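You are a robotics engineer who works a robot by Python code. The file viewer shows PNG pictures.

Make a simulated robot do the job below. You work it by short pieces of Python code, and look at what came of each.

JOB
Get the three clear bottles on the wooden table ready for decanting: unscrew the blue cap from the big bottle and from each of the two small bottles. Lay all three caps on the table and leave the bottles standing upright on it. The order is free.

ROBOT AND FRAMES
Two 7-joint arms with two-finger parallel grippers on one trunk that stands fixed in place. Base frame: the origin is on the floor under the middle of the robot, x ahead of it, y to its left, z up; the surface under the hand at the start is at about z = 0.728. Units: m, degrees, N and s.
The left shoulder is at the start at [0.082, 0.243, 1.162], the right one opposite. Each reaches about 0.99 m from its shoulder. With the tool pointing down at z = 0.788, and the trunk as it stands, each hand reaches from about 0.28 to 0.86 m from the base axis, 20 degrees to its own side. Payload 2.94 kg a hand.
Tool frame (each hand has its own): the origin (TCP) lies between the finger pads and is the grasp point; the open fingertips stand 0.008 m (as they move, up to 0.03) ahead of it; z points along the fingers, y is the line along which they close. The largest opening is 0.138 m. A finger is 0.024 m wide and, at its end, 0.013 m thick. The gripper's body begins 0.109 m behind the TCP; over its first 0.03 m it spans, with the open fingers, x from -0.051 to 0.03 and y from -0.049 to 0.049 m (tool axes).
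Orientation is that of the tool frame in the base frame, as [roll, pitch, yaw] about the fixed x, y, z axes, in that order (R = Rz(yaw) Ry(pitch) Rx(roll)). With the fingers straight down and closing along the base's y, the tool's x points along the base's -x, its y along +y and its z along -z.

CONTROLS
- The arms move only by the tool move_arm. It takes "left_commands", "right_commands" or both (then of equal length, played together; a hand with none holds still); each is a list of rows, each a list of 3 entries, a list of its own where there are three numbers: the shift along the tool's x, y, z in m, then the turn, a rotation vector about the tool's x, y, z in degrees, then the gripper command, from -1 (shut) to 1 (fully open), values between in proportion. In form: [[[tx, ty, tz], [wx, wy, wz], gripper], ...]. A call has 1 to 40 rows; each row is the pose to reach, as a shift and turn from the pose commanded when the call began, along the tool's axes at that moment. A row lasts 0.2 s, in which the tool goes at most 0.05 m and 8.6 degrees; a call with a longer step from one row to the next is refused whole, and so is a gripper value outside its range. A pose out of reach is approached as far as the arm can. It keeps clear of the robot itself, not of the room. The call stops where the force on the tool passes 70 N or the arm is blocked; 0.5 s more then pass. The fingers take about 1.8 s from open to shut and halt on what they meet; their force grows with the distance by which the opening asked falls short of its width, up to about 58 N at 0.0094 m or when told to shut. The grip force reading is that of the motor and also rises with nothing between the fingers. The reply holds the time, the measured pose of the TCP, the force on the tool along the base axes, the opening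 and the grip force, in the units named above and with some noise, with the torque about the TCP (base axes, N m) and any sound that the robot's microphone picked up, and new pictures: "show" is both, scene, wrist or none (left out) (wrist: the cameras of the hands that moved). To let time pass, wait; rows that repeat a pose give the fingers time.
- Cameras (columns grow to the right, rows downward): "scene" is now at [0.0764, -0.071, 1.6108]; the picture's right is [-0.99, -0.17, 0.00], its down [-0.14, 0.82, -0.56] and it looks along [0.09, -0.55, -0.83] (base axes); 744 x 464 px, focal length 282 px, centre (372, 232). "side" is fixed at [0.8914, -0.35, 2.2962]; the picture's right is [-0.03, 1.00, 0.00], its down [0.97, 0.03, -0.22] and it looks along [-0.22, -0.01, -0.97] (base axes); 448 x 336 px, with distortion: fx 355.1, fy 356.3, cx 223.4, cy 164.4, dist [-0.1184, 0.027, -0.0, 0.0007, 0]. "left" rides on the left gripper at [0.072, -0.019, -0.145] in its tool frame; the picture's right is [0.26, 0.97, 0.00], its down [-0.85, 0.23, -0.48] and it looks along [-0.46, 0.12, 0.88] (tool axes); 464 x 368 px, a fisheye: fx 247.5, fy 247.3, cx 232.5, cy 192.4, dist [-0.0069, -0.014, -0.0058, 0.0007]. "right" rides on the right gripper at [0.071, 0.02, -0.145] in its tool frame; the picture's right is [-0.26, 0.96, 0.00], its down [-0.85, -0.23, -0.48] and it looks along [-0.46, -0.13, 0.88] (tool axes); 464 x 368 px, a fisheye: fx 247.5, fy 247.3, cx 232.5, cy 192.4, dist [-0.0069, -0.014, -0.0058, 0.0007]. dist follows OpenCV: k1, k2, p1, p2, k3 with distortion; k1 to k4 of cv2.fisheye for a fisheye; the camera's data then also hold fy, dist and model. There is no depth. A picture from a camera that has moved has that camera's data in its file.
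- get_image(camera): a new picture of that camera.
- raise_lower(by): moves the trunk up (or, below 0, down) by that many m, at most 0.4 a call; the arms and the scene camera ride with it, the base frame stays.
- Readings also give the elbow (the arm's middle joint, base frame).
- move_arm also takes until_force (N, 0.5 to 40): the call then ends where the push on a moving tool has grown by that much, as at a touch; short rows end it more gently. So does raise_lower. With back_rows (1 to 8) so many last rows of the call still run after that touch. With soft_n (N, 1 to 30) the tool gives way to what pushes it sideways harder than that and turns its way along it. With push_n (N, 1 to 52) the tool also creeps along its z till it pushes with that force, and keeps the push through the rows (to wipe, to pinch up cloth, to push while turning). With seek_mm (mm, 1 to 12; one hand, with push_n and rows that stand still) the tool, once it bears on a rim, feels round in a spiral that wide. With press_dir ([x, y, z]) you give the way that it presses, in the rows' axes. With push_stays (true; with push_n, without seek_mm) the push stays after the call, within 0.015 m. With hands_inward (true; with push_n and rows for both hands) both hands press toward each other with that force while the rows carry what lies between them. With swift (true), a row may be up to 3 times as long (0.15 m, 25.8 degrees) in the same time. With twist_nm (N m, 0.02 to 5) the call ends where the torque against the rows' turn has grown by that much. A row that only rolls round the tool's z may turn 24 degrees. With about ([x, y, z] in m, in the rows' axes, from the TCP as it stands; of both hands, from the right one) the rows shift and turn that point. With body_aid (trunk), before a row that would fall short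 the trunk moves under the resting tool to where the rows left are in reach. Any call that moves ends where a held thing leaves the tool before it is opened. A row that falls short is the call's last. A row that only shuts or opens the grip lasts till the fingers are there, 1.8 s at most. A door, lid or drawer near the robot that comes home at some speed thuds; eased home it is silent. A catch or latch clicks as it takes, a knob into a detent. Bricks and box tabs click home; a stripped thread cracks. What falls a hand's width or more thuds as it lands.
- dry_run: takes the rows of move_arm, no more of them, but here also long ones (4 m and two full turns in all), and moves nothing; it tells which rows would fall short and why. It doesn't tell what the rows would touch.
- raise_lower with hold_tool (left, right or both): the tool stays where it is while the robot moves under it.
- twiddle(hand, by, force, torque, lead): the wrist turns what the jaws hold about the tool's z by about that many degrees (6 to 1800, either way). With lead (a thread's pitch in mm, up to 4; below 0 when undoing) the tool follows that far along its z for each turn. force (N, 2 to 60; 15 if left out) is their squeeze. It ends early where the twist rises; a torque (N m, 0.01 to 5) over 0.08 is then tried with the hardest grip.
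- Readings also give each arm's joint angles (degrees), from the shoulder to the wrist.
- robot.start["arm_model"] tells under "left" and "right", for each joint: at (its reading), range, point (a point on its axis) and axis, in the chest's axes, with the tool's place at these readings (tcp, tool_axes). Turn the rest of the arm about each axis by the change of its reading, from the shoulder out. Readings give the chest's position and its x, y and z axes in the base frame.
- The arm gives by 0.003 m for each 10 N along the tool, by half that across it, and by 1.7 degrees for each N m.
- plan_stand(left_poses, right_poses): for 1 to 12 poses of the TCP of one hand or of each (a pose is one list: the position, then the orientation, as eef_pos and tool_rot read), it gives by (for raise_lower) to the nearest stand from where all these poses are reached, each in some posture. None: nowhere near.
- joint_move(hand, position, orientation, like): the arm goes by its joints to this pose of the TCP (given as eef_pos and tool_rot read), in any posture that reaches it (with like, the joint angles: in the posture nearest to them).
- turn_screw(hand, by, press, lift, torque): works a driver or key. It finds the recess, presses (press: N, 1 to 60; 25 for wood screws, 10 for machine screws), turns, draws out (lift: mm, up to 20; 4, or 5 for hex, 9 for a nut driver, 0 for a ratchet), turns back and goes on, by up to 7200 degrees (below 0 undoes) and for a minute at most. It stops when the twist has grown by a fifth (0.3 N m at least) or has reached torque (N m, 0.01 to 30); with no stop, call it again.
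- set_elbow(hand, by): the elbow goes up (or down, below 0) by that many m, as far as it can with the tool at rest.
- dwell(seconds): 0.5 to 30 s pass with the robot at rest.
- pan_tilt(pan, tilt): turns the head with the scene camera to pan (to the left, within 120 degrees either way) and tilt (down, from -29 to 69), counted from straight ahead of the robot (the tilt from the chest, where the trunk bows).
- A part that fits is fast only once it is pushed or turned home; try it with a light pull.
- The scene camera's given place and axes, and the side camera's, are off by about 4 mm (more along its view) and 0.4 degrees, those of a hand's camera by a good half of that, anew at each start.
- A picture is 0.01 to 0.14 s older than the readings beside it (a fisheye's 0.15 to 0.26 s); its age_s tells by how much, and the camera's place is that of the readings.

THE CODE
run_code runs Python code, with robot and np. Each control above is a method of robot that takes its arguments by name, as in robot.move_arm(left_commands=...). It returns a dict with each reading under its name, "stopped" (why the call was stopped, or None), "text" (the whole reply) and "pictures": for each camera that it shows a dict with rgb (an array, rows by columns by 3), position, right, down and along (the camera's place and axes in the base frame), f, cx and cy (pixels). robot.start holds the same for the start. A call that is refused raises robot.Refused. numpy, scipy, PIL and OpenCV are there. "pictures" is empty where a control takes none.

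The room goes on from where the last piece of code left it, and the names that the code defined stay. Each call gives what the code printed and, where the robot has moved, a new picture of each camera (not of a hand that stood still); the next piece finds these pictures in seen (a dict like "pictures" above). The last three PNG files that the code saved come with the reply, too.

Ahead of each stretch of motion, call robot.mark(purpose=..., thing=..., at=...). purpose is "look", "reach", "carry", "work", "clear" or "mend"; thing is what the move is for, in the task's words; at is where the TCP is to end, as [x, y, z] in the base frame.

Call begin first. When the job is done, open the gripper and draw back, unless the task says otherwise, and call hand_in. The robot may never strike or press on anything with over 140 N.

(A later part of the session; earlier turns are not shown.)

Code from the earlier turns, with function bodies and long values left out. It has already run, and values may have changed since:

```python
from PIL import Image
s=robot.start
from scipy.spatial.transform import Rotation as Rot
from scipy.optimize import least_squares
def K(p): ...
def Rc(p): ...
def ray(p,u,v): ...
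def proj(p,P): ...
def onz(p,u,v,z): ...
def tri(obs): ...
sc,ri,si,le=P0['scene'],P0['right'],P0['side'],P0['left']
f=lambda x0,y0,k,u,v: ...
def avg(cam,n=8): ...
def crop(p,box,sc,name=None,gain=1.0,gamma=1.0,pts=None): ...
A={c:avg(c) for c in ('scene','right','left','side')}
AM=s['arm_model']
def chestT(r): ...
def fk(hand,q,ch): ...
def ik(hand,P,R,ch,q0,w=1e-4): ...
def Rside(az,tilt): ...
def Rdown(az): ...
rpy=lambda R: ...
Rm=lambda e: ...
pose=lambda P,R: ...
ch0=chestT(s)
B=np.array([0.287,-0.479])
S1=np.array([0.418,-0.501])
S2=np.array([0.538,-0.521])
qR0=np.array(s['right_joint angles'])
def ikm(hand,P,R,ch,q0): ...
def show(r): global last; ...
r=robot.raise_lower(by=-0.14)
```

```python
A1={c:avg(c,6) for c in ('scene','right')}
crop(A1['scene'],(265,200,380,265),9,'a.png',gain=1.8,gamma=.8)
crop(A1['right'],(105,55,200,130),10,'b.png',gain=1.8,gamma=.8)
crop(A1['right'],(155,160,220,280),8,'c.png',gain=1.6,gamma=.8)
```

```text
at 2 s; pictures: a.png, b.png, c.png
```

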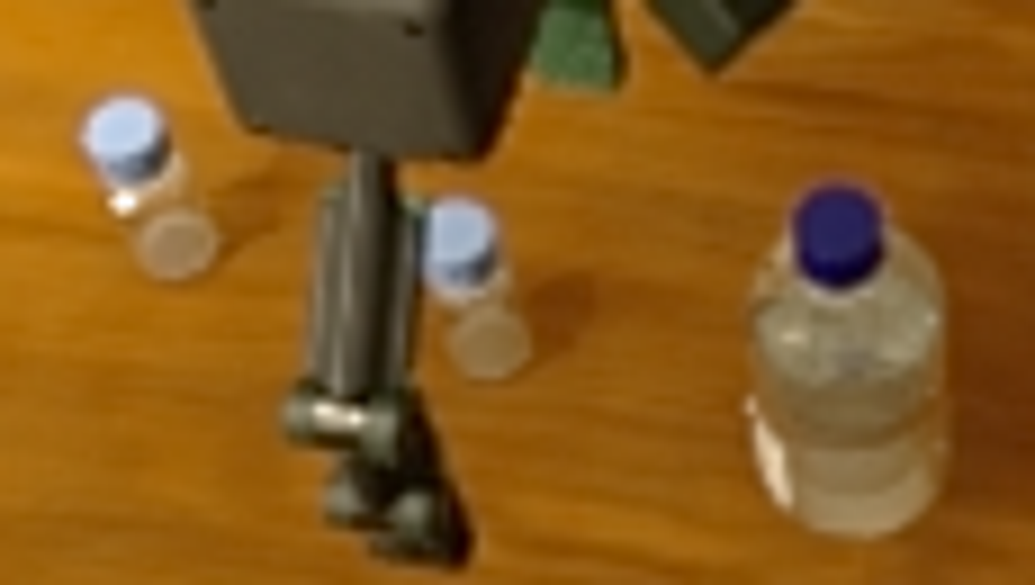

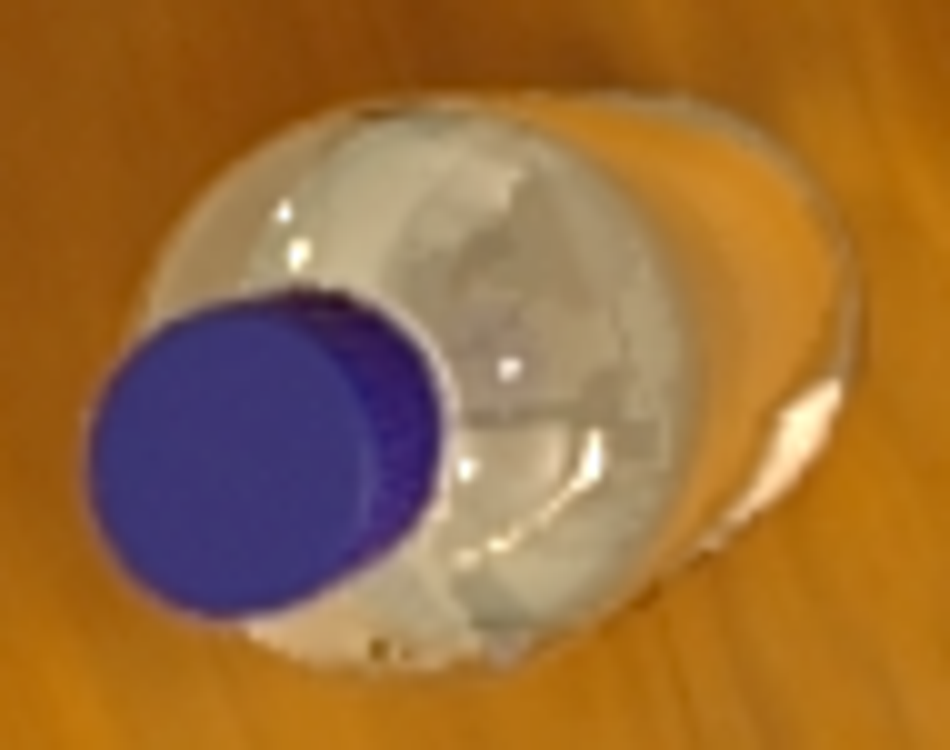

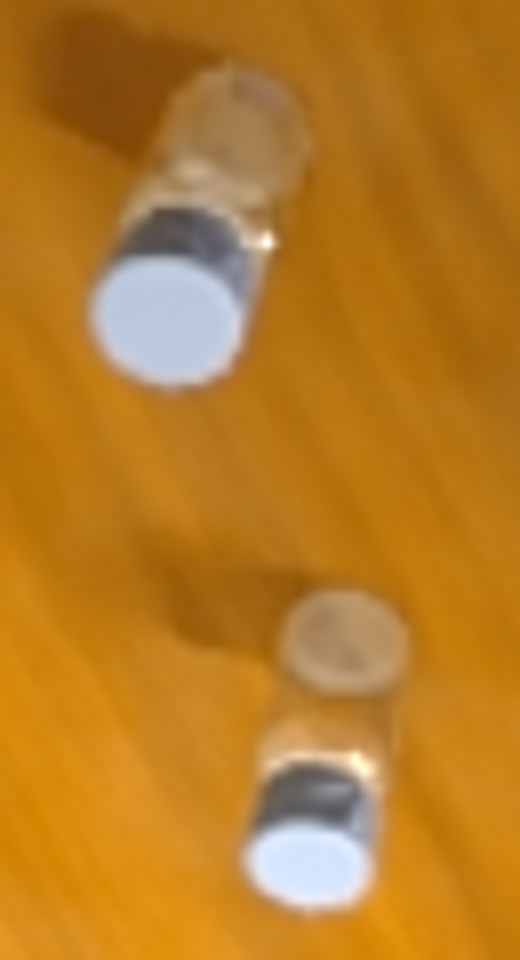

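```python
np.set_printoptions(precision=4,suppress=True,linewidth=170)
r0,r1,c0,c1=A['right'],A1['right'],A['scene'],A1['scene']
oB=[(r0,*f(150,55,14,267,451)),(r1,*f(105,55,10,233,463)),(c0,*f(280,230,14,653,245)),(c1,*f(265,200,9,836,224)),(si,*f(150,70,8,387,241))]
o1=[(r0,*f(170,130,10,222,302)),(r1,*f(155,160,8,168,320)),(c0,*f(280,230,14,180,228)),(c1,*f(265,200,9,457,233)),(si,*f(150,70,8,344,519))]
o2=[(r0,*f(170,130,10,327,877)),(r1,*f(155,160,8,309,866)),(c1,*f(265,200,9,124,129)),(si,*f(150,70,8,294,729))]
b1=[(r0,*f(170,130,10,270,168)),(r1,*f(155,160,8,239,139)),(c0,*f(280,230,14,246,364)),(c1,*f(265,200,9,490,343)),(le,*f(0,10,8,232,269))]
b2=[(r0,*f(170,130,10,356,702)),(r1,*f(155,160,8,346,642)),(c1,*f(265,200,9,176,244)),(le,*f(0,10,8,139,680))]
for o in (oB,o1,o2,b1,b2): print(*tri(o)); print('  right only',*tri(o[:2]))
def circ(c,r,n=40):
    t=np.linspace(0,2*np.pi,n,endpoint=False); return np.array(c)+np.c_[r*np.cos(t),r*np.sin(t),0*t]
XB,X1,X2=[tri(o)[0] for o in (oB,o1,o2)]
G=(0,255,0);RD=(255,0,0)
pts=[]
for X in (X1,X2): pts+=[(circ(X,.012),RD),(circ(X-[0,0,.018],.012),G),(circ([*X[:2],.728],.013),RD)]
pts+=[(circ(XB,.0125),RD),(circ(XB-[0,0,.015],.0125),G),(circ([*XB[:2],.728],.029),RD),(circ([*XB[:2],.825],.029),G)]
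crop(A1['scene'],(265,200,380,265),9,'a.png',gain=1.8,gamma=.8,pts=pts)
crop(A1['right'],(105,55,200,130),10,'b.png',gain=1.8,gamma=.8,pts=pts)
crop(A1['right'],(155,160,220,280),8,'c.png',gain=1.6,gamma=.8,pts=pts);
```

```text
[ 0.2881 -0.4784  0.8715] [array([1. , 0.1]), array([-1.2, -0.2]), array([-0.4,  0.7]), array([ 0.3, -0.1]), array([0.4, 1.5])]
  right only [ 0.2881 -0.4832  0.8587] [array([0.1, 0.5]), array([-0.1, -0.4])]
[ 0.4184 -0.4988  0.8052] [array([ 0.8, -0.2]), array([-1.1,  0.3]), array([-0.4,  1.2]), array([-0.1,  0.3]), array([0.7, 0.2])]
  right only [ 0.4219 -0.5012  0.7969] [array([0.8, 0.3]), array([-0.5, -0.2])]
[ 0.5374 -0.5198  0.8033] [array([ 0.5, -0.2]), array([-0.6,  0.3]), array([-0.2,  0.9]), array([0.7, 0.3])]
  right only [ 0.541  -0.5213  0.7989] [array([0.6, 0.1]), array([-0.3, -0.1])]
[ 0.4198 -0.5006  0.7332] [array([0.7, 1.4]), array([-0.9, -0.2]), array([-0.5,  1.4]), array([-0.1,  1. ]), array([ 0.1, -1.3])]
  right only [ 0.4148 -0.4961  0.746 ] [array([1.3, 0.5]), array([-0.8, -0.3])]
[ 0.5404 -0.5218  0.7313] [array([0.6, 0.4]), array([-0.6,  0.2]), array([-0.3,  1.3]), array([ 0.3, -0.9])]
  right only [ 0.5403 -0.5214  0.7307] [array([0.7, 0.2]), array([-0.4, -0.1])]
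at 2 s; pictures: a.png, b.png, c.png
```

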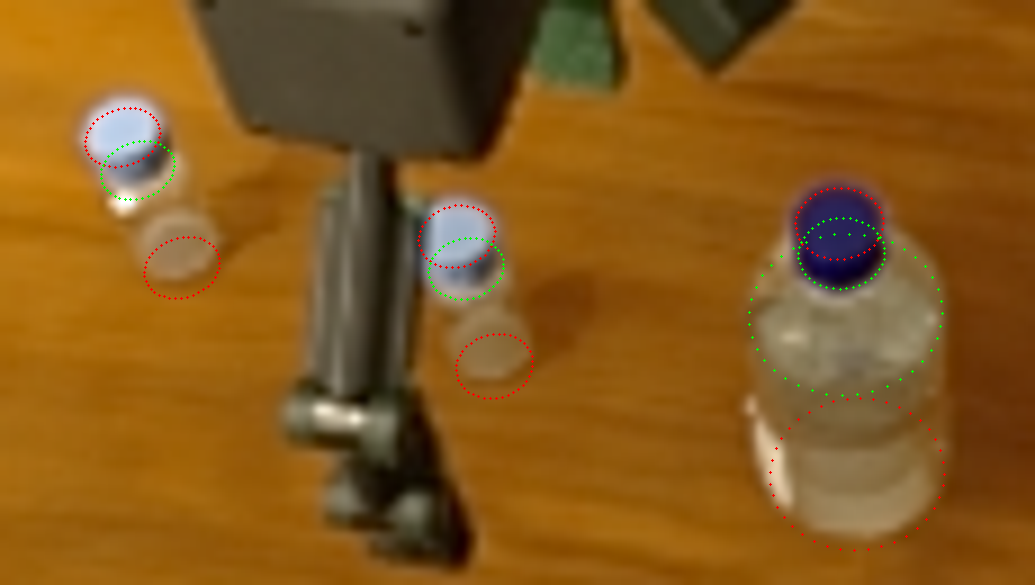

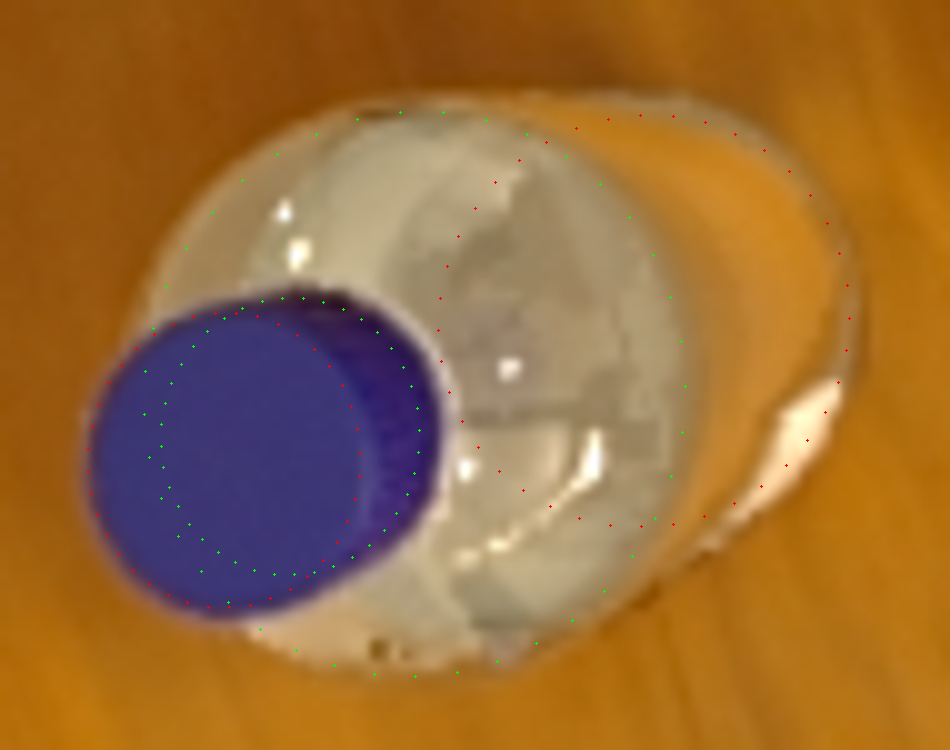

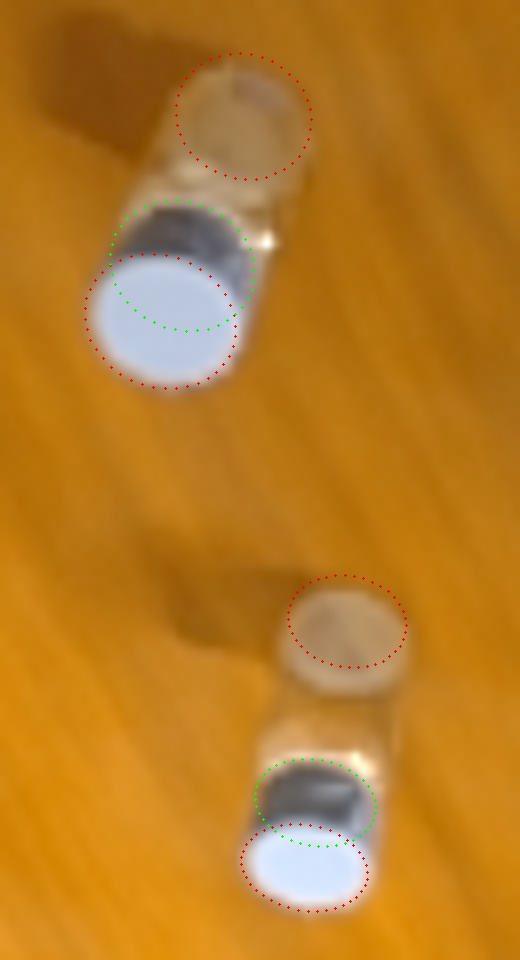

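```python
crop(A1['right'],(315,125,445,300),6,'a.png',gain=2.5,gamma=.7)
crop(A1['right'],(50,175,165,330),6,'b.png',gain=2.5,gamma=.7)
from scipy.spatial.transform import Slerp
from scipy.interpolate import CubicSpline, PchipInterpolator
gw=lambda w: float(np.clip(w/0.138*2-1,-1,1))
CMD={}
def sync(r,hands=('left','right')):
    for h in hands:
        g=CMD[h][2] if h in CMD else 1.0
        CMD[h]=(np.array(r[h+'_eef_pos'],float),Rm(r[h+'_tool_rot']),g)
sync(last)
def torows(h,poses):
    P0,R0,_=CMD[h]
    return [[[float(v) for v in R0.T@(P-P0)],[float(v) for v in Rot.from_matrix(R0.T@R).as_rotvec(degrees=True)],float(g)] for P,R,g in poses]
def ease(n,k=.6):
    t=np.arange(1,n+1)/n; return (1-k)*t+k*(3*t*t-2*t**3)
def seg(a,b,n,via=(),k=.6):
    # Bezier path from pose a to pose b with control points via
    sl=Slerp([0,1],Rot.from_matrix([a[1],b[1]])); out=[]
    for t in ease(n,k):
        t=min(t,1.); c=[np.array(a[0],float)]+[np.array(v,float) for v in via]+[np.array(b[0],float)]
        while len(c)>1: c=[(1-t)*c[i]+t*c[i+1] for i in range(len(c)-1)]
        out.append((c[0],sl(t).as_matrix(),a[2]+(b[2]-a[2])*t))
    return out
def go(left=None,right=None,dry=False,**kw):
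    a={}
    if left: a['left_commands']=torows('left',left)
    if right: a['right_commands']=torows('right',right)
    if dry:
        r=robot.dry_run(**a); print(r['text']); return r
    r=robot.move_arm(**a,**kw); show(r)
    if left: CMD['left']=left[-1]
    if right: CMD['right']=right[-1]
    if r['stopped']:
        print('STOPPED',r['stopped']); sync(r,[h for h,v in (('left',left),('right',right)) if v])
    return r
B=np.array([0.288,-0.481]); S1=np.array([0.420,-0.500]); S2=np.array([0.540,-0.521])
ch=chestT(last)
for nm,xy,zl,zr in (('B',B,.785,.882),('S1',S1,.755,.817),('S2',S2,.755,.817)):
    for az in (-110,-100,-90,-80,-70):
        R=Rside(az,20)
        q,e=ikm('left',np.array([*xy,zl])-.012*R[:,2],R,ch,np.array([100,0,-80,70,30,-30,-30.]))
        print(nm,az,np.round(q),round(e,4),fk('left',q,ch)[2][3],fk('left',q,ch)[2][5])
    q,e=ik('right',np.array([*xy,zr]),Rdown(180),ch,np.array(last['right_joint angles'])); print('   right',np.round(q),round(e,4),fk('right',q,ch)[2][3])
for az in (-70,-80,-90):
    R=Rside(az,20); Pg=np.array([*S2,.755])-.012*R[:,2]
    pre=(Pg-.06*R[:,2],R,gw(.07))
    L=seg(CMD['left'],pre,20)+seg(pre,(Pg,R,pre[2]),4)
    go(left=L,dry=True)
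```

```text
B -110 [ 98.  -0. -96.  89.  -4.  -2. -97.] 0.0 [0.4673 0.0913 0.9386] [ 0.3744 -0.2435  0.877 ]
B -100 [100.  -1. -98.  93. -14. -17. -81.] 0.0 [0.4668 0.0847 0.9493] [ 0.3318 -0.2321  0.877 ]
B -90 [101.  -3. -99.  98.  -9. -33. -81.] 0.0 [0.4598 0.0704 0.9502] [ 0.2879 -0.2282  0.877 ]
B -80 [ 102.   -7. -100.  101.   -6.  -49.  -79.] 0.0 [0.4464 0.0478 0.948 ] [ 0.2441 -0.2321  0.877 ]
B -70 [ 103.  -13. -100.  101.   -2.  -63.  -75.] 0.0 [0.4267 0.018  0.9512] [ 0.2015 -0.2435  0.877 ]
   right [ 83. 147. -64. 144. 125. -81.  18.] 0.0187 [-0.0449 -0.5227  1.1938]
S1 -110 [ 100.   -3. -101.   67.   18.   19. -115.] 0.0 [0.4615 0.0755 0.9458] [ 0.5064 -0.2625  0.847 ]
S1 -100 [  94.   -1.  -94.   74.    0.    3. -102.] 0.0 [0.4622 0.0958 0.9134] [ 0.4638 -0.2511  0.847 ]
S1 -90 [ 95.  -1. -96.  78. -16. -11. -81.] 0.0 [0.463  0.0944 0.9178] [ 0.4199 -0.2472  0.847 ]
S1 -80 [ 97.  -3. -99.  83. -11. -27. -79.] 0.0 [0.4594 0.0817 0.9261] [ 0.376  -0.2511  0.847 ]
S1 -70 [ 97.  -6. -99.  86.  -7. -43. -78.] 0.0 [0.4485 0.0612 0.926 ] [ 0.3335 -0.2625  0.847 ]
   right [ 42. 132. -40. 134. 116. -60.  25.] 0.0 [ 0.1021 -0.5447  1.2332]
S2 -110 [ 106.  -22. -147.   21.   64.   53. -112.] 0.0052 [ 0.393  -0.0147  0.933 ] [ 0.6193 -0.2794  0.8481]
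S2 -100 [ 103.   -9. -108.   45.   30.   26. -115.] 0.0 [0.44   0.0375 0.9487] [ 0.5838 -0.2721  0.847 ]
S2 -90 [  97.   -5.  -95.   60.   30.    4. -124.] 0.0 [0.4525 0.0675 0.9274] [ 0.5399 -0.2682  0.847 ]
S2 -80 [ 94.  -5. -93.  60. -10.  -6. -85.] 0.0 [0.449  0.0712 0.91  ] [ 0.496  -0.2721  0.847 ]
S2 -70 [ 99.  -6. -99.  65. -10. -22. -73.] 0.0 [0.449  0.0575 0.9349] [ 0.4535 -0.2835  0.847 ]
   right [ 53. 105. -38. 114. 104. -84.  29.] 0.0 [ 0.192  -0.6028  1.1041]
left hand would fall short: row 18, 19, 20, 21, 22, 23, 24 (row 18: the arm would meet the robot's body; short by 0.013 m and 4.0 degrees; another posture of the arm reaches the last pose; with body_aid the robot looks for a place from which the rows are in reach)
left hand would fall short: row 23, 24 (row 23: the arm would meet the robot's body; short by 0.007 m and 0.0 degrees; another posture of the arm reaches the last pose; with body_aid the robot looks for a place from which the rows are in reach)
every row is in reach
at 2 s; pictures: scene, side, a.png, b.png
```

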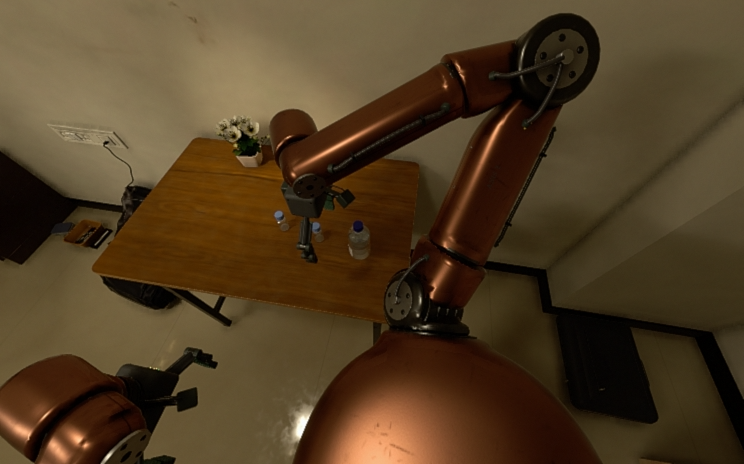

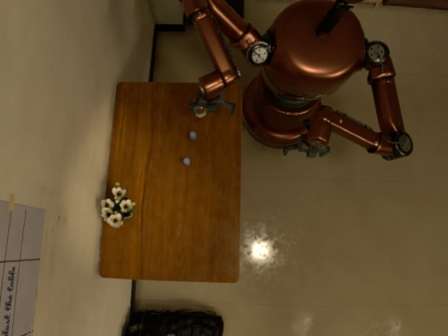

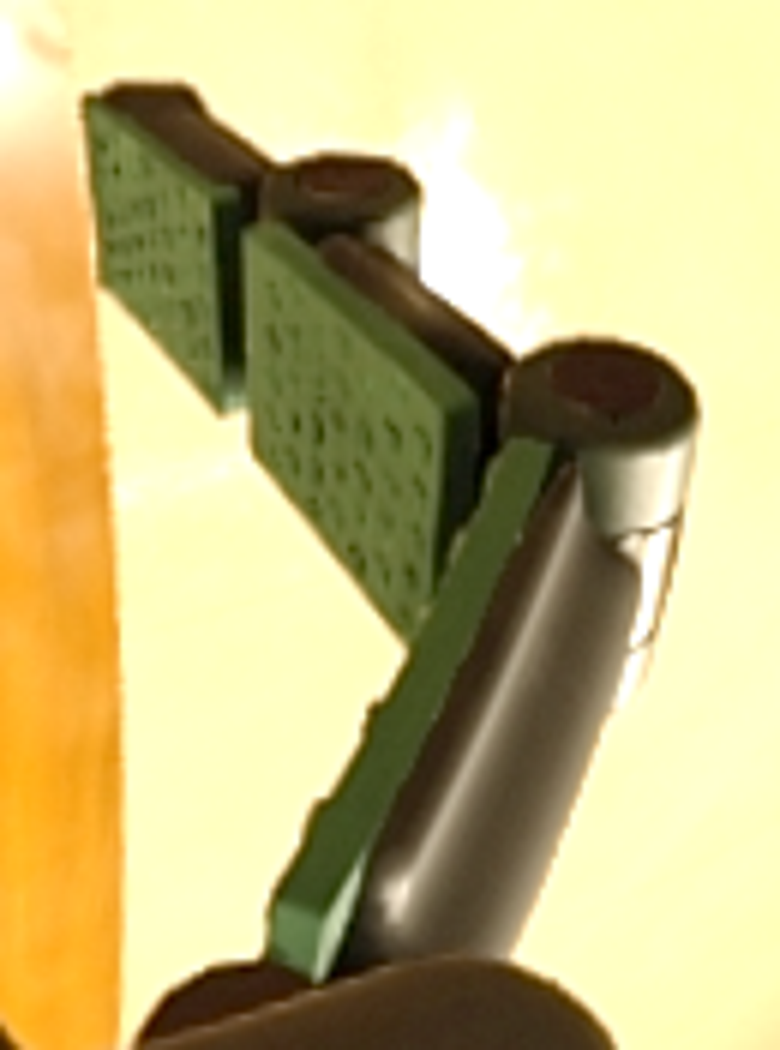

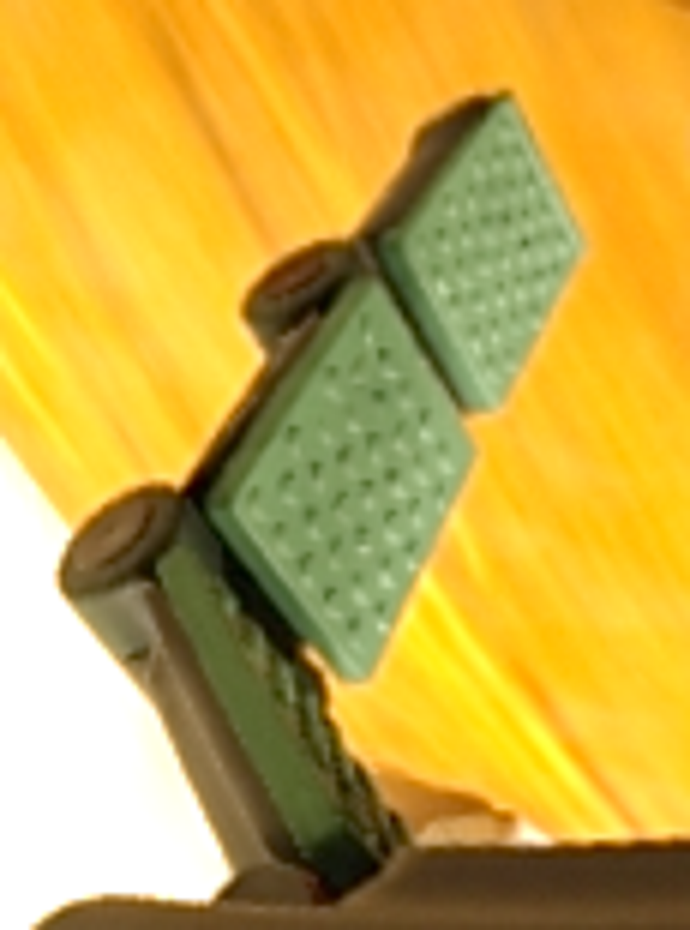

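```python
def toolpt(p,h,u,v,axis,val,rr=None):
    rr=rr or last
    P0=np.array(rr[h+'_eef_pos']);R0=Rm(rr[h+'_tool_rot'])
    o,d=ray(p,u,v); o=R0.T@(o-P0); d=R0.T@d
    return o+d*(val-o[axis])/d[axis]
for u,v in [(84,98),(100,280),(220,414),(213,192),(246,230),(250,452),(440,410)]: print(toolpt(r1,'right',*f(315,125,6,u,v),1,.069))
for u,v in [(511,92),(586,243),(497,408),(401,243),(378,277),(475,452),(370,680),(232,508)]: print(toolpt(r1,'right',*f(50,175,6,u,v),1,-.069))
def lgrasp(xy,az,z,tilt=20,off=.012,back=.06,w=.07):
    R=Rside(az,tilt); Pg=np.array([*xy,z])-off*R[:,2]
    return (Pg-back*R[:,2],R,gw(w)),(Pg,R,gw(w))
for azs in ((-90,-98,-108),(-93,-103,-113),(-96,-108,-118)):
    p2,g2=lgrasp(S2,azs[0],.755);p1,g1=lgrasp(S1,azs[1],.755);pB,gB=lgrasp(B,azs[2],.785,off=0,back=.08)
    go(left=[p2,g2,p2,p1,g1,p1,pB,gB],dry=True)
```

```text
[ 0.0149  0.069  -0.0047]
[-0.0069  0.069  -0.0034]
[-0.0056  0.069  -0.0365]
[ 0.0168  0.069  -0.0371]
[ 0.0159  0.069  -0.0436]
[-0.0056  0.069  -0.0433]
[ 0.0163  0.069  -0.0744]
[ 0.0101 -0.069   0.008 ]
[-0.013  -0.069   0.0081]
[-0.0119 -0.069  -0.0269]
[ 0.0108 -0.069  -0.027 ]
[ 0.0108 -0.069  -0.0333]
[-0.0118 -0.069  -0.0345]
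[-0.0117 -0.069  -0.0675]
[ 0.011  -0.069  -0.0681]
every row is in reach
every row is in reach
every row is in reach
at 2 s; pictures: scene, side
```

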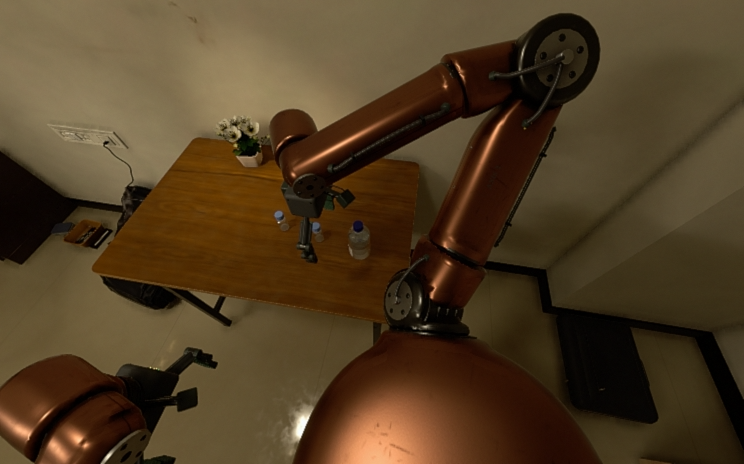

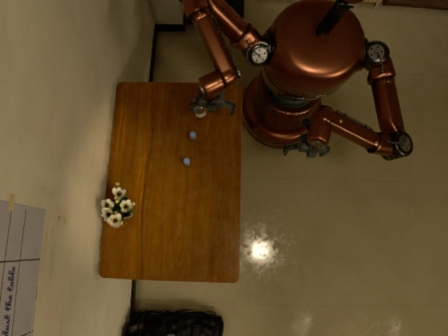

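```python
AL0=avg('left',4); rd1=last
p2,g2=lgrasp(S2,-92,.755,back=.055,w=.06)
L=seg(CMD['left'],p2,22,via=[p2[0]-.12*p2[1][:,2]+[0,0,.02]])
Rr=seg(CMD['right'],(np.array([*S2,.865]),Rdown(180),gw(.05)),22)
go(left=L,right=Rr,dry=True)
rows=np.array([r[0]+r[1] for r in torows('left',L)]); print(np.linalg.norm(np.diff(rows[:,:3],axis=0),axis=1).max(),np.linalg.norm(np.diff(rows[:,3:],axis=0),axis=1).max())
for (P,R,g),(Q,_,_) in list(zip(L,Rr))[::2]: print(P,P+R@[.072,-.019,-.145],Q)
```

```text
every row is in reach
0.028401741473309126 6.371638425634548
[ 0.5115 -0.0436  0.863 ] [ 0.4427 -0.0617  1.0097] [ 0.3653 -0.415   0.9174]
[ 0.5158 -0.0821  0.8596] [ 0.4575 -0.0968  1.0111] [ 0.3766 -0.4218  0.914 ]
[ 0.521  -0.1313  0.8545] [ 0.4767 -0.1395  1.0112] [ 0.3917 -0.431   0.9095]
[ 0.5266 -0.186   0.8478] [ 0.4981 -0.1842  1.0083] [ 0.4098 -0.442   0.9041]
[ 0.5318 -0.2417  0.8396] [ 0.5195 -0.2262  1.0014] [ 0.4298 -0.4541  0.8981]
[ 0.5361 -0.2947  0.83  ] [ 0.5383 -0.2624  0.9897] [ 0.4507 -0.4668  0.8918]
[ 0.5393 -0.3421  0.8194] [ 0.5528 -0.2914  0.9737] [ 0.4716 -0.4795  0.8855]
[ 0.5414 -0.3822  0.8083] [ 0.5622 -0.3132  0.9546] [ 0.4916 -0.4916  0.8795]
[ 0.5424 -0.414   0.7976] [ 0.5666 -0.3286  0.9344] [ 0.5097 -0.5026  0.8741]
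[ 0.5426 -0.4375  0.788 ] [ 0.5673 -0.3389  0.9155] [ 0.5248 -0.5118  0.8696]
[ 0.5423 -0.4531  0.7806] [ 0.5659 -0.3452  0.9005] [ 0.5361 -0.5186  0.8662]
at 2 s; pictures: scene, side
```

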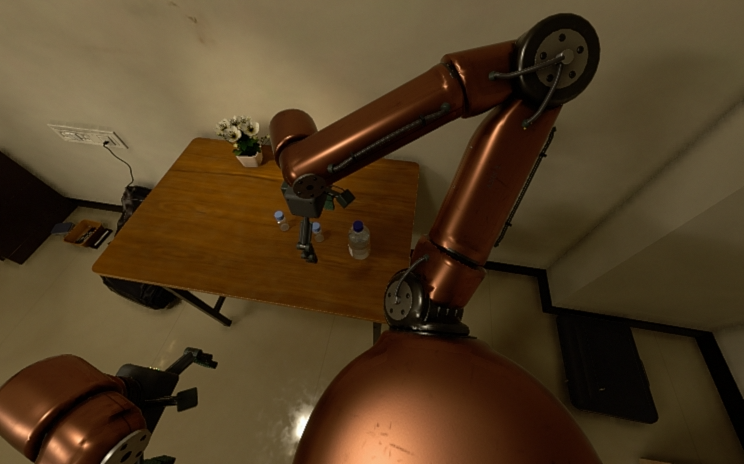

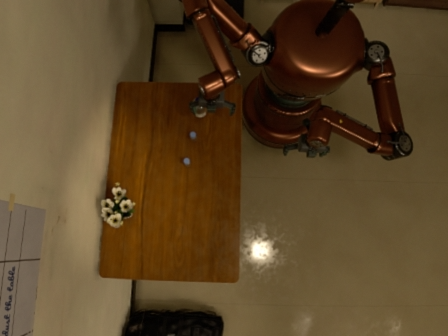

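```python
robot.mark(purpose="reach",thing="small bottle",at=[float(v) for v in g2[0]])
r=go(left=L,right=Rr); rd2=r
A2={c:avg(c,5) for c in ('left','right')}
def bpts(xy,top=.800,rc=.012,hc=.016,rb=.013): return [(circ([*xy,top],rc),RD),(circ([*xy,top-hc],rc),G),(circ([*xy,.728],rb),RD)]
def around(p,P,hw,hh,sc,name,**kw):
    u,v=proj(p,P)[0]; box=(int(u-hw),int(v-hh),int(u+hw),int(v+hh)); print(name,box,sc); crop(p,box,sc,name,**kw)
around(A2['left'],[*S2,.77],70,70,7,'a.png',gain=1.5,gamma=.8,pts=bpts(S2))
around(A2['right'],[*S2,.80],70,60,7,'b.png',gain=1.5,gamma=.8,pts=bpts(S2))
```

```text
t: 7.5
left_eef_pos: [0.5416, -0.4574, 0.7787]
left_tool_rot: [179.9, -70.2, -92.1]
left_ft_force: [0.6, 0.6, 0.2]
left_torque: [-0.01, -0.01, 0.0]
left_gripper_width: 0.0598
left_grip_force: 0.0
left_joint angles: [73.0, -4.5, -55.5, 77.8, 64.1, -36.6, 163.8]
left_elbow: [0.4165, 0.1167, 0.8083]
right_eef_pos: [0.5415, -0.52, 0.8638]
right_tool_rot: [-179.9, -0.2, -180.0]
right_ft_force: [0.8, 0.2, -0.3]
right_torque: [-0.04, -0.02, -0.01]
right_gripper_width: 0.0501
right_grip_force: 0.1
right_joint angles: [47.5, 103.6, -24.3, 111.8, 105.6, -92.4, 29.3]
right_elbow: [0.1928, -0.6069, 1.0989]
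left joints allow a turn about the tool's z of: [360.0, -20.0]
right joints allow a turn about the tool's z of: [140.0, -200.0]
trunk travel left (down, up): [-0.179, 0.555]
chest position: [0.0868, -0.0002, 1.0081]
chest axes: [[0.9708, 0.0001, -0.2399], [0.0, 1.0, 0.0005], [0.2399, -0.0005, 0.9708]]
head pan, tilt: [-80.3, 56.2]
a.png (166, 69, 306, 209) 7
b.png (158, 91, 298, 211) 7
at 8 s; pictures: scene, right, left, side, a.png, b.png
```

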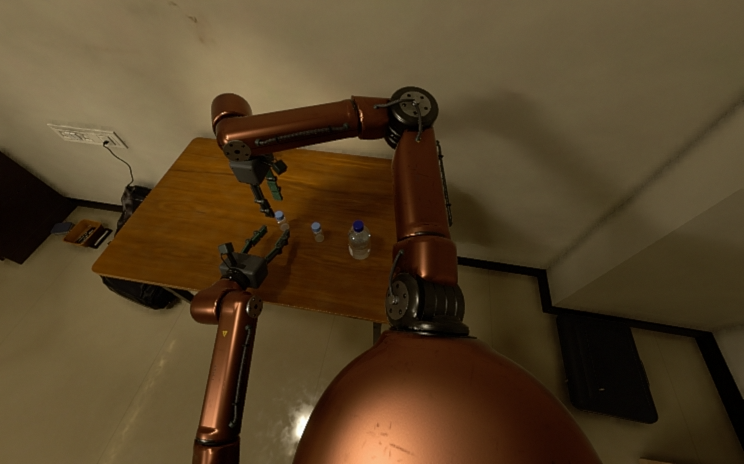

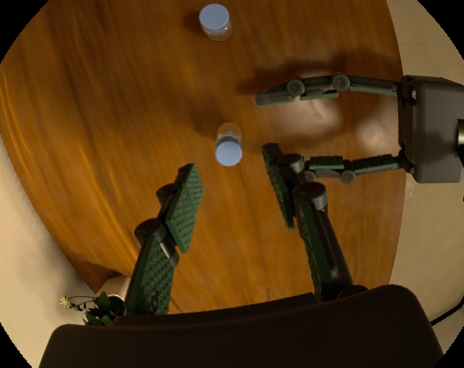

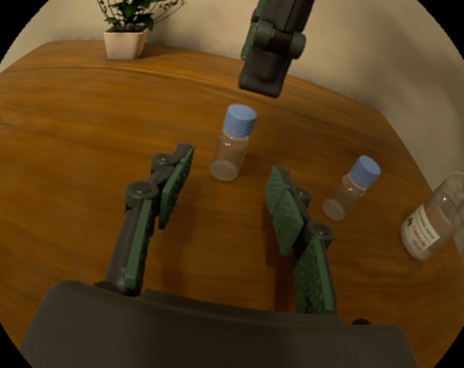

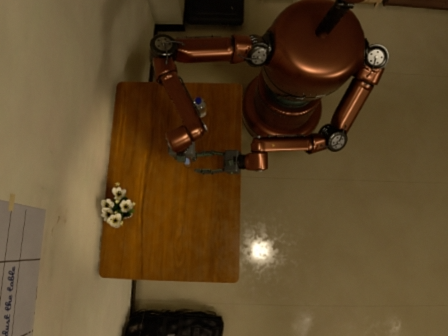

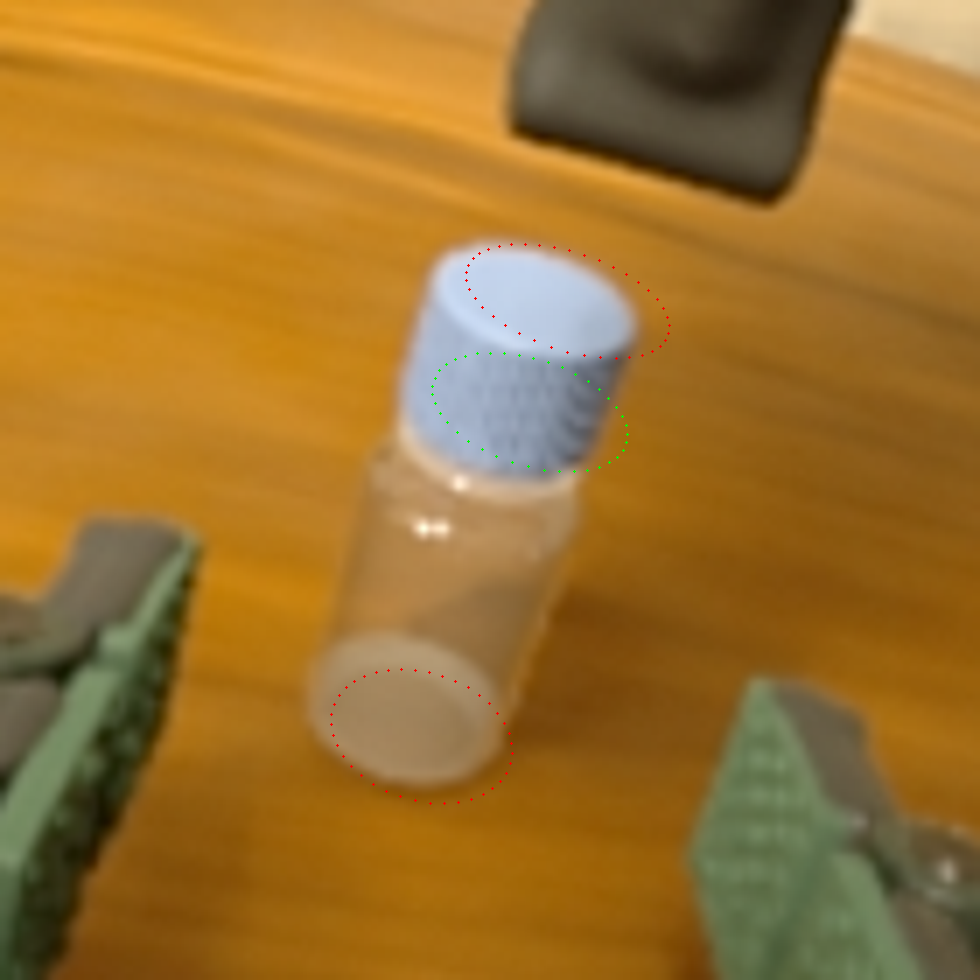

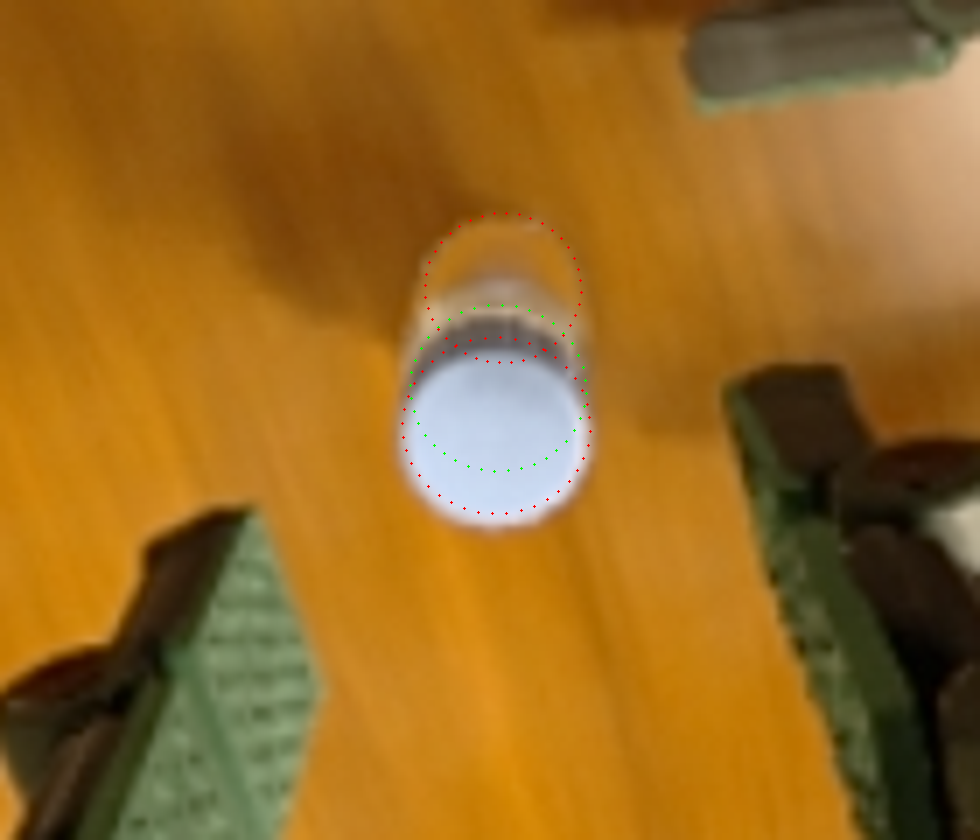

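```python
a=crop(AL0,(60,130,150,240),6,gain=3,gamma=.7); b=crop(AL0,(305,182,395,292),6,gain=3,gamma=.7)
Image.fromarray(np.hstack([a,b])).save('a.png')
a=crop(A2['left'],(130,135,220,245),6,gain=2.5,gamma=.7); b=crop(A2['left'],(250,155,340,265),6,gain=2.5,gamma=.7)
Image.fromarray(np.hstack([a,b])).save('b.png')
a=crop(A2['right'],(135,150,225,260),6,gain=2.5,gamma=.7); b=crop(A2['right'],(245,130,335,240),6,gain=2.5,gamma=.7)
Image.fromarray(np.hstack([a,b])).save('c.png')
for p,h,rr in ((AL0,'left',rd1),(A2['left'],'left',rd2),(A1['right'],'right',rd1),(A2['right'],'right',rd2)):
    R0=Rm(rr[h+'_tool_rot']); print(h,R0.T@(p['position']-rr[h+'_eef_pos']),(Rc(p)@R0).ravel())
```

```text
left [ 0.0711 -0.0209 -0.1443] [ 0.2648  0.9643 -0.0008 -0.8472  0.2323 -0.4776 -0.4604  0.1271  0.8785]
left [ 0.0707 -0.0199 -0.144 ] [ 0.263   0.9648  0.0027 -0.848   0.2324 -0.4761 -0.46    0.1228  0.8793]
right [ 0.0692  0.022  -0.1454] [-0.2627  0.965  -0.001  -0.8482 -0.2314 -0.4766 -0.4602 -0.1243  0.8792]
right [ 0.0705  0.0212 -0.1465] [-0.2624  0.965  -0.0025 -0.8473 -0.2317 -0.4778 -0.4615 -0.1232  0.8786]
at 8 s; pictures: a.png, b.png, c.png
```

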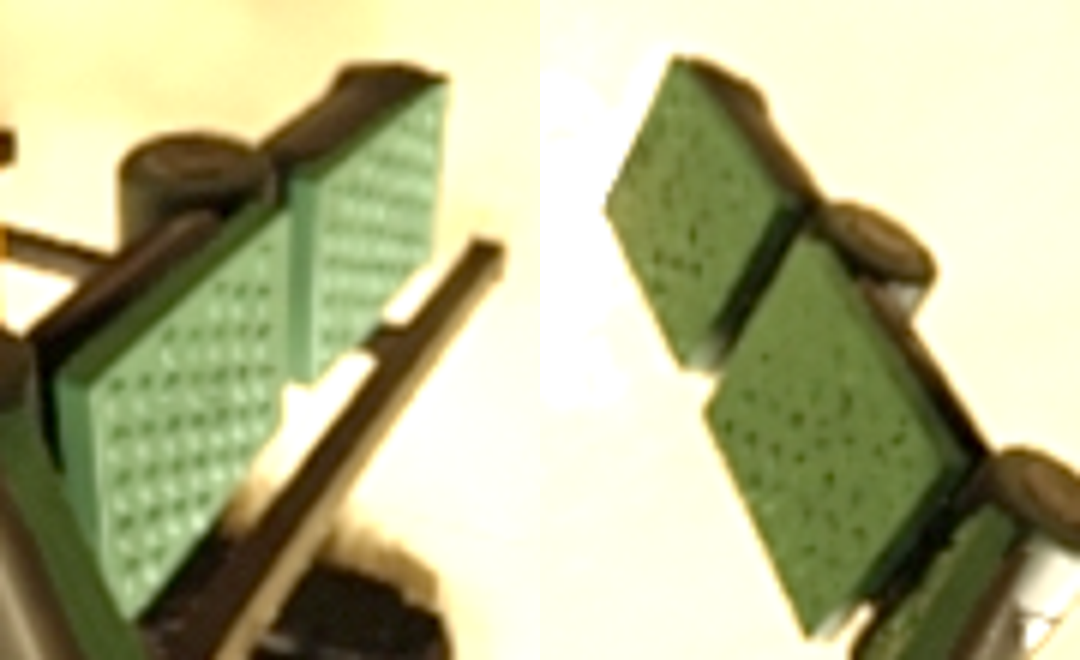

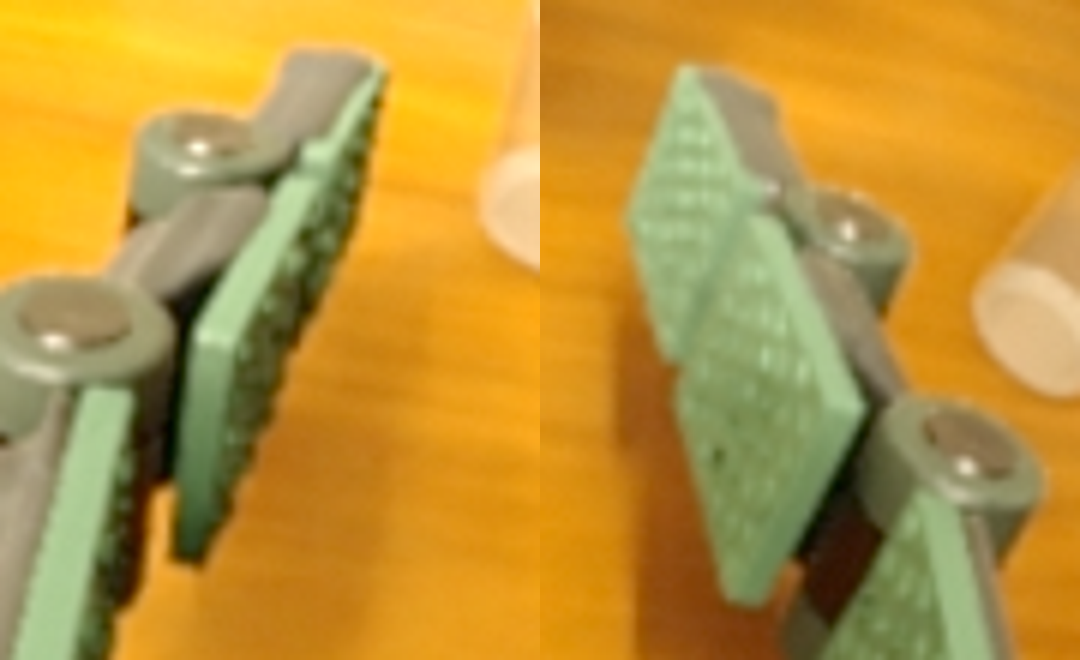

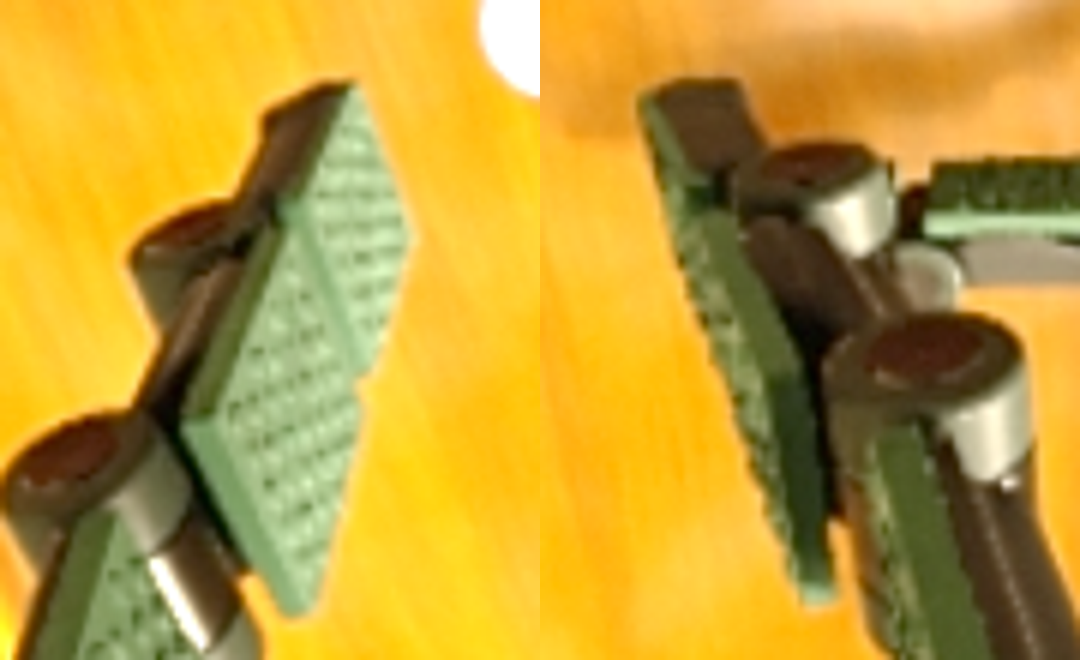

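```python
NOM={'left':(np.array([.0712,-.0198,-.1448]),Rot.from_matrix(np.array([[.263,.965,0],[-.848,.231,-.477],[-.460,.125,.879]])).as_matrix()),
     'right':(np.array([.0706,.0205,-.1455]),Rot.from_matrix(np.array([[-.263,.965,0],[-.848,-.231,-.477],[-.460,-.125,.879]])).as_matrix())}
# (hand,w,ysign,xsign,level,u,v)
O=[]
def add(h,w,ys,x0,y0,lst,du=0):
    for xs,lv,u,v in lst: O.append((h,w,ys,xs,lv,*f(x0,y0,6,u-du,v)))
add('right',.138,1,315,125,[(1,0,82,97),(-1,0,98,281),(-1,1,220,416),(1,1,213,192),(1,2,246,230),(-1,2,249,454),(1,3,440,410)])
add('right',.138,-1,50,175,[(1,0,511,90),(-1,0,588,243),(-1,1,497,410),(1,1,401,243),(1,2,378,277),(-1,2,477,452),(-1,3,370,682),(1,3,232,508)])
add('left',.138,-1,60,130,[(1,0,450,77),(-1,0,432,260),(-1,1,310,386),(1,1,319,180),(1,2,288,205),(1,3,90,388)])
add('left',.138,1,305,182,[(1,0,673,57),(-1,0,603,210),(-1,1,685,370),(1,1,781,203),(1,2,803,236),(-1,2,702,412),(-1,3,808,641),(1,3,945,462)],540)
add('left',.06,-1,130,135,[(1,0,388,66),(1,1,328,157),(1,3,234,346),(-1,3,204,566)])
add('left',.06,1,250,155,[(1,0,680,64),(-1,0,625,218),(-1,1,668,362),(1,3,832,409),(-1,3,728,602)],540)
add('right',.05,-1,135,150,[(1,0,358,80),(-1,0,416,236),(-1,1,366,376),(1,1,300,208),(1,3,215,420),(-1,3,310,614)])
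add('right',.05,1,245,130,[(1,0,636,95),(1,3,767,377),(-1,3,803,603)],540)
def camtool(h,x):
    o=x[:6] if h=='left' else x[6:12]
    return NOM[h][0]+o[:3], NOM[h][1]@Rot.from_rotvec(o[3:]).as_matrix()
def mk(p,pos,Rcam):
    q=dict(p); q['position']=pos; q['right'],q['down'],q['along']=Rcam; return q
def res(x):
    hw,l1,l2,l3,t0,t6,t5,dy=x[12:]; out=[]
    for h,w,ys,xs,lv,u,v in O:
        tip={.138:t0,.06:t6,.05:t5}[w]
        P=[xs*hw,ys*(w/2+dy),tip-[0,l1,l2,l3][lv]]
        out+=list((proj(mk(r1,*camtool(h,x)),P)[0]-[u,v])/.5)
    out+=list(x[:3]/.0025)+list(x[3:6]/.004)+list(x[6:9]/.0025)+list(x[9:12]/.004)+[(t0-.008)/.001,dy/.001]
    return np.array(out)
o=least_squares(res,np.r_[np.zeros(12),.011,.034,.04,.075,.008,.028,.029,0],x_scale=.001); XC=o.x
print(XC[:6],XC[6:12],XC[12:],np.sqrt(np.mean(o.fun**2)))
def fix(p,h):
    Rt=Rc(p).T@NOM[h][1]; Pt=p['position']-Rt@NOM[h][0]
    c,Rk=camtool(h,XC); return mk(p,Pt+Rt@c,Rk@Rt.T)
def tcp_of(p,h):
    Rt=Rc(p).T@NOM[h][1]; return p['position']-Rt@NOM[h][0]
print(tcp_of(A2['left'],'left'),CMD['left'][0],tcp_of(A2['right'],'right'),CMD['right'][0])
for pl,pr in ((A2['left'],A2['right']),(fix(A2['left'],'left'),fix(A2['right'],'right'))):
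    print(tri([(pl,*f(166,69,7,535,298)),(pr,*f(158,91,7,496,440))]), onz(pl,*f(166,69,7,408,712),.729))
```

```text
[-0.0007  0.0019 -0.003  -0.0011 -0.0133 -0.0004] [-0.0015 -0.0005 -0.001   0.0017 -0.0104 -0.0008] [0.0116 0.0351 0.042  0.0764 0.0086 0.03   0.0304 0.0026] 1.4644815778096418
[ 0.542 -0.458  0.778] [ 0.5422 -0.4581  0.7779] [ 0.5418 -0.5189  0.8648] [ 0.54  -0.521  0.865]
(array([ 0.5429, -0.5218,  0.7981]), [array([0.6, 0.5]), array([-0. ,  0.6])]) [ 0.5425 -0.5236  0.729 ]
(array([ 0.5414, -0.5217,  0.8001]), [array([0.3, 0.3]), array([0. , 0.3])]) [ 0.5405 -0.5257  0.729 ]
at 8 s; pictures: none, as the robot has not moved
```

```python
S2=np.array([0.542,-0.522])
_,g2=lgrasp(S2,-92,.755,w=.044)
robot.mark(purpose="reach",thing="small bottle",at=[float(v) for v in g2[0]])
L=seg(CMD['left'],g2,6)+[(g2[0],g2[1],gw(.036)),(g2[0],g2[1],gw(.020))]
r=go(left=L)
A3={c:avg(c,5) for c in ('left','right')}
around(A3['left'],[*S2,.77],70,70,7,'a.png',gain=1.5,gamma=.8,pts=bpts(S2,.799,hc=.017))
around(A3['right'],[*S2,.80],70,60,7,'b.png',gain=1.5,gamma=.8,pts=bpts(S2,.799,hc=.017))
print(tcp_of(A3['left'],'left'),CMD['left'][0],tcp_of(A3['right'],'right'),CMD['right'][0])
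```

```text
t: 10.8
left_eef_pos: [0.544, -0.5102, 0.7596]
left_tool_rot: [179.3, -70.0, -91.4]
left_ft_force: [1.0, 0.7, -0.5]
left_mean force: [-0.1, 0.04, 0.23]
left_torque: [0.0, -0.02, 0.01]
left_gripper_width: 0.0279
left_grip_force: 37.2
left_joint angles: [77.2, -12.9, -54.7, 63.0, 69.6, -32.9, 155.9]
left_elbow: [0.4019, 0.0614, 0.834]
right_eef_pos: [0.5415, -0.5209, 0.8631]
right_tool_rot: [-179.9, -0.2, -180.0]
right_ft_force: [0.1, 0.0, 0.3]
right_mean force: [0.04, -0.22, 0.2]
right_torque: [0.01, -0.02, 0.0]
right_gripper_width: 0.0501
right_grip_force: 0.1
right_joint angles: [47.3, 103.8, -24.3, 111.8, 105.7, -92.2, 29.2]
right_elbow: [0.1924, -0.603, 1.1004]
left joints allow a turn about the tool's z of: [340.0, -20.0]
trunk travel left (down, up): [-0.179, 0.555]
chest position: [0.0869, -0.0003, 1.0081]
chest axes: [[0.9708, 0.0001, -0.2401], [0.0, 1.0, 0.0006], [0.2401, -0.0006, 0.9708]]
head pan, tilt: [-80.3, 56.2]
a.png (170, 94, 310, 234) 7
b.png (160, 94, 300, 214) 7
[ 0.5439 -0.5099  0.7608] [ 0.5424 -0.5107  0.7591] [ 0.5406 -0.5204  0.8637] [ 0.54  -0.521  0.865]
at 11 s; pictures: scene, left, side, a.png, b.png
```

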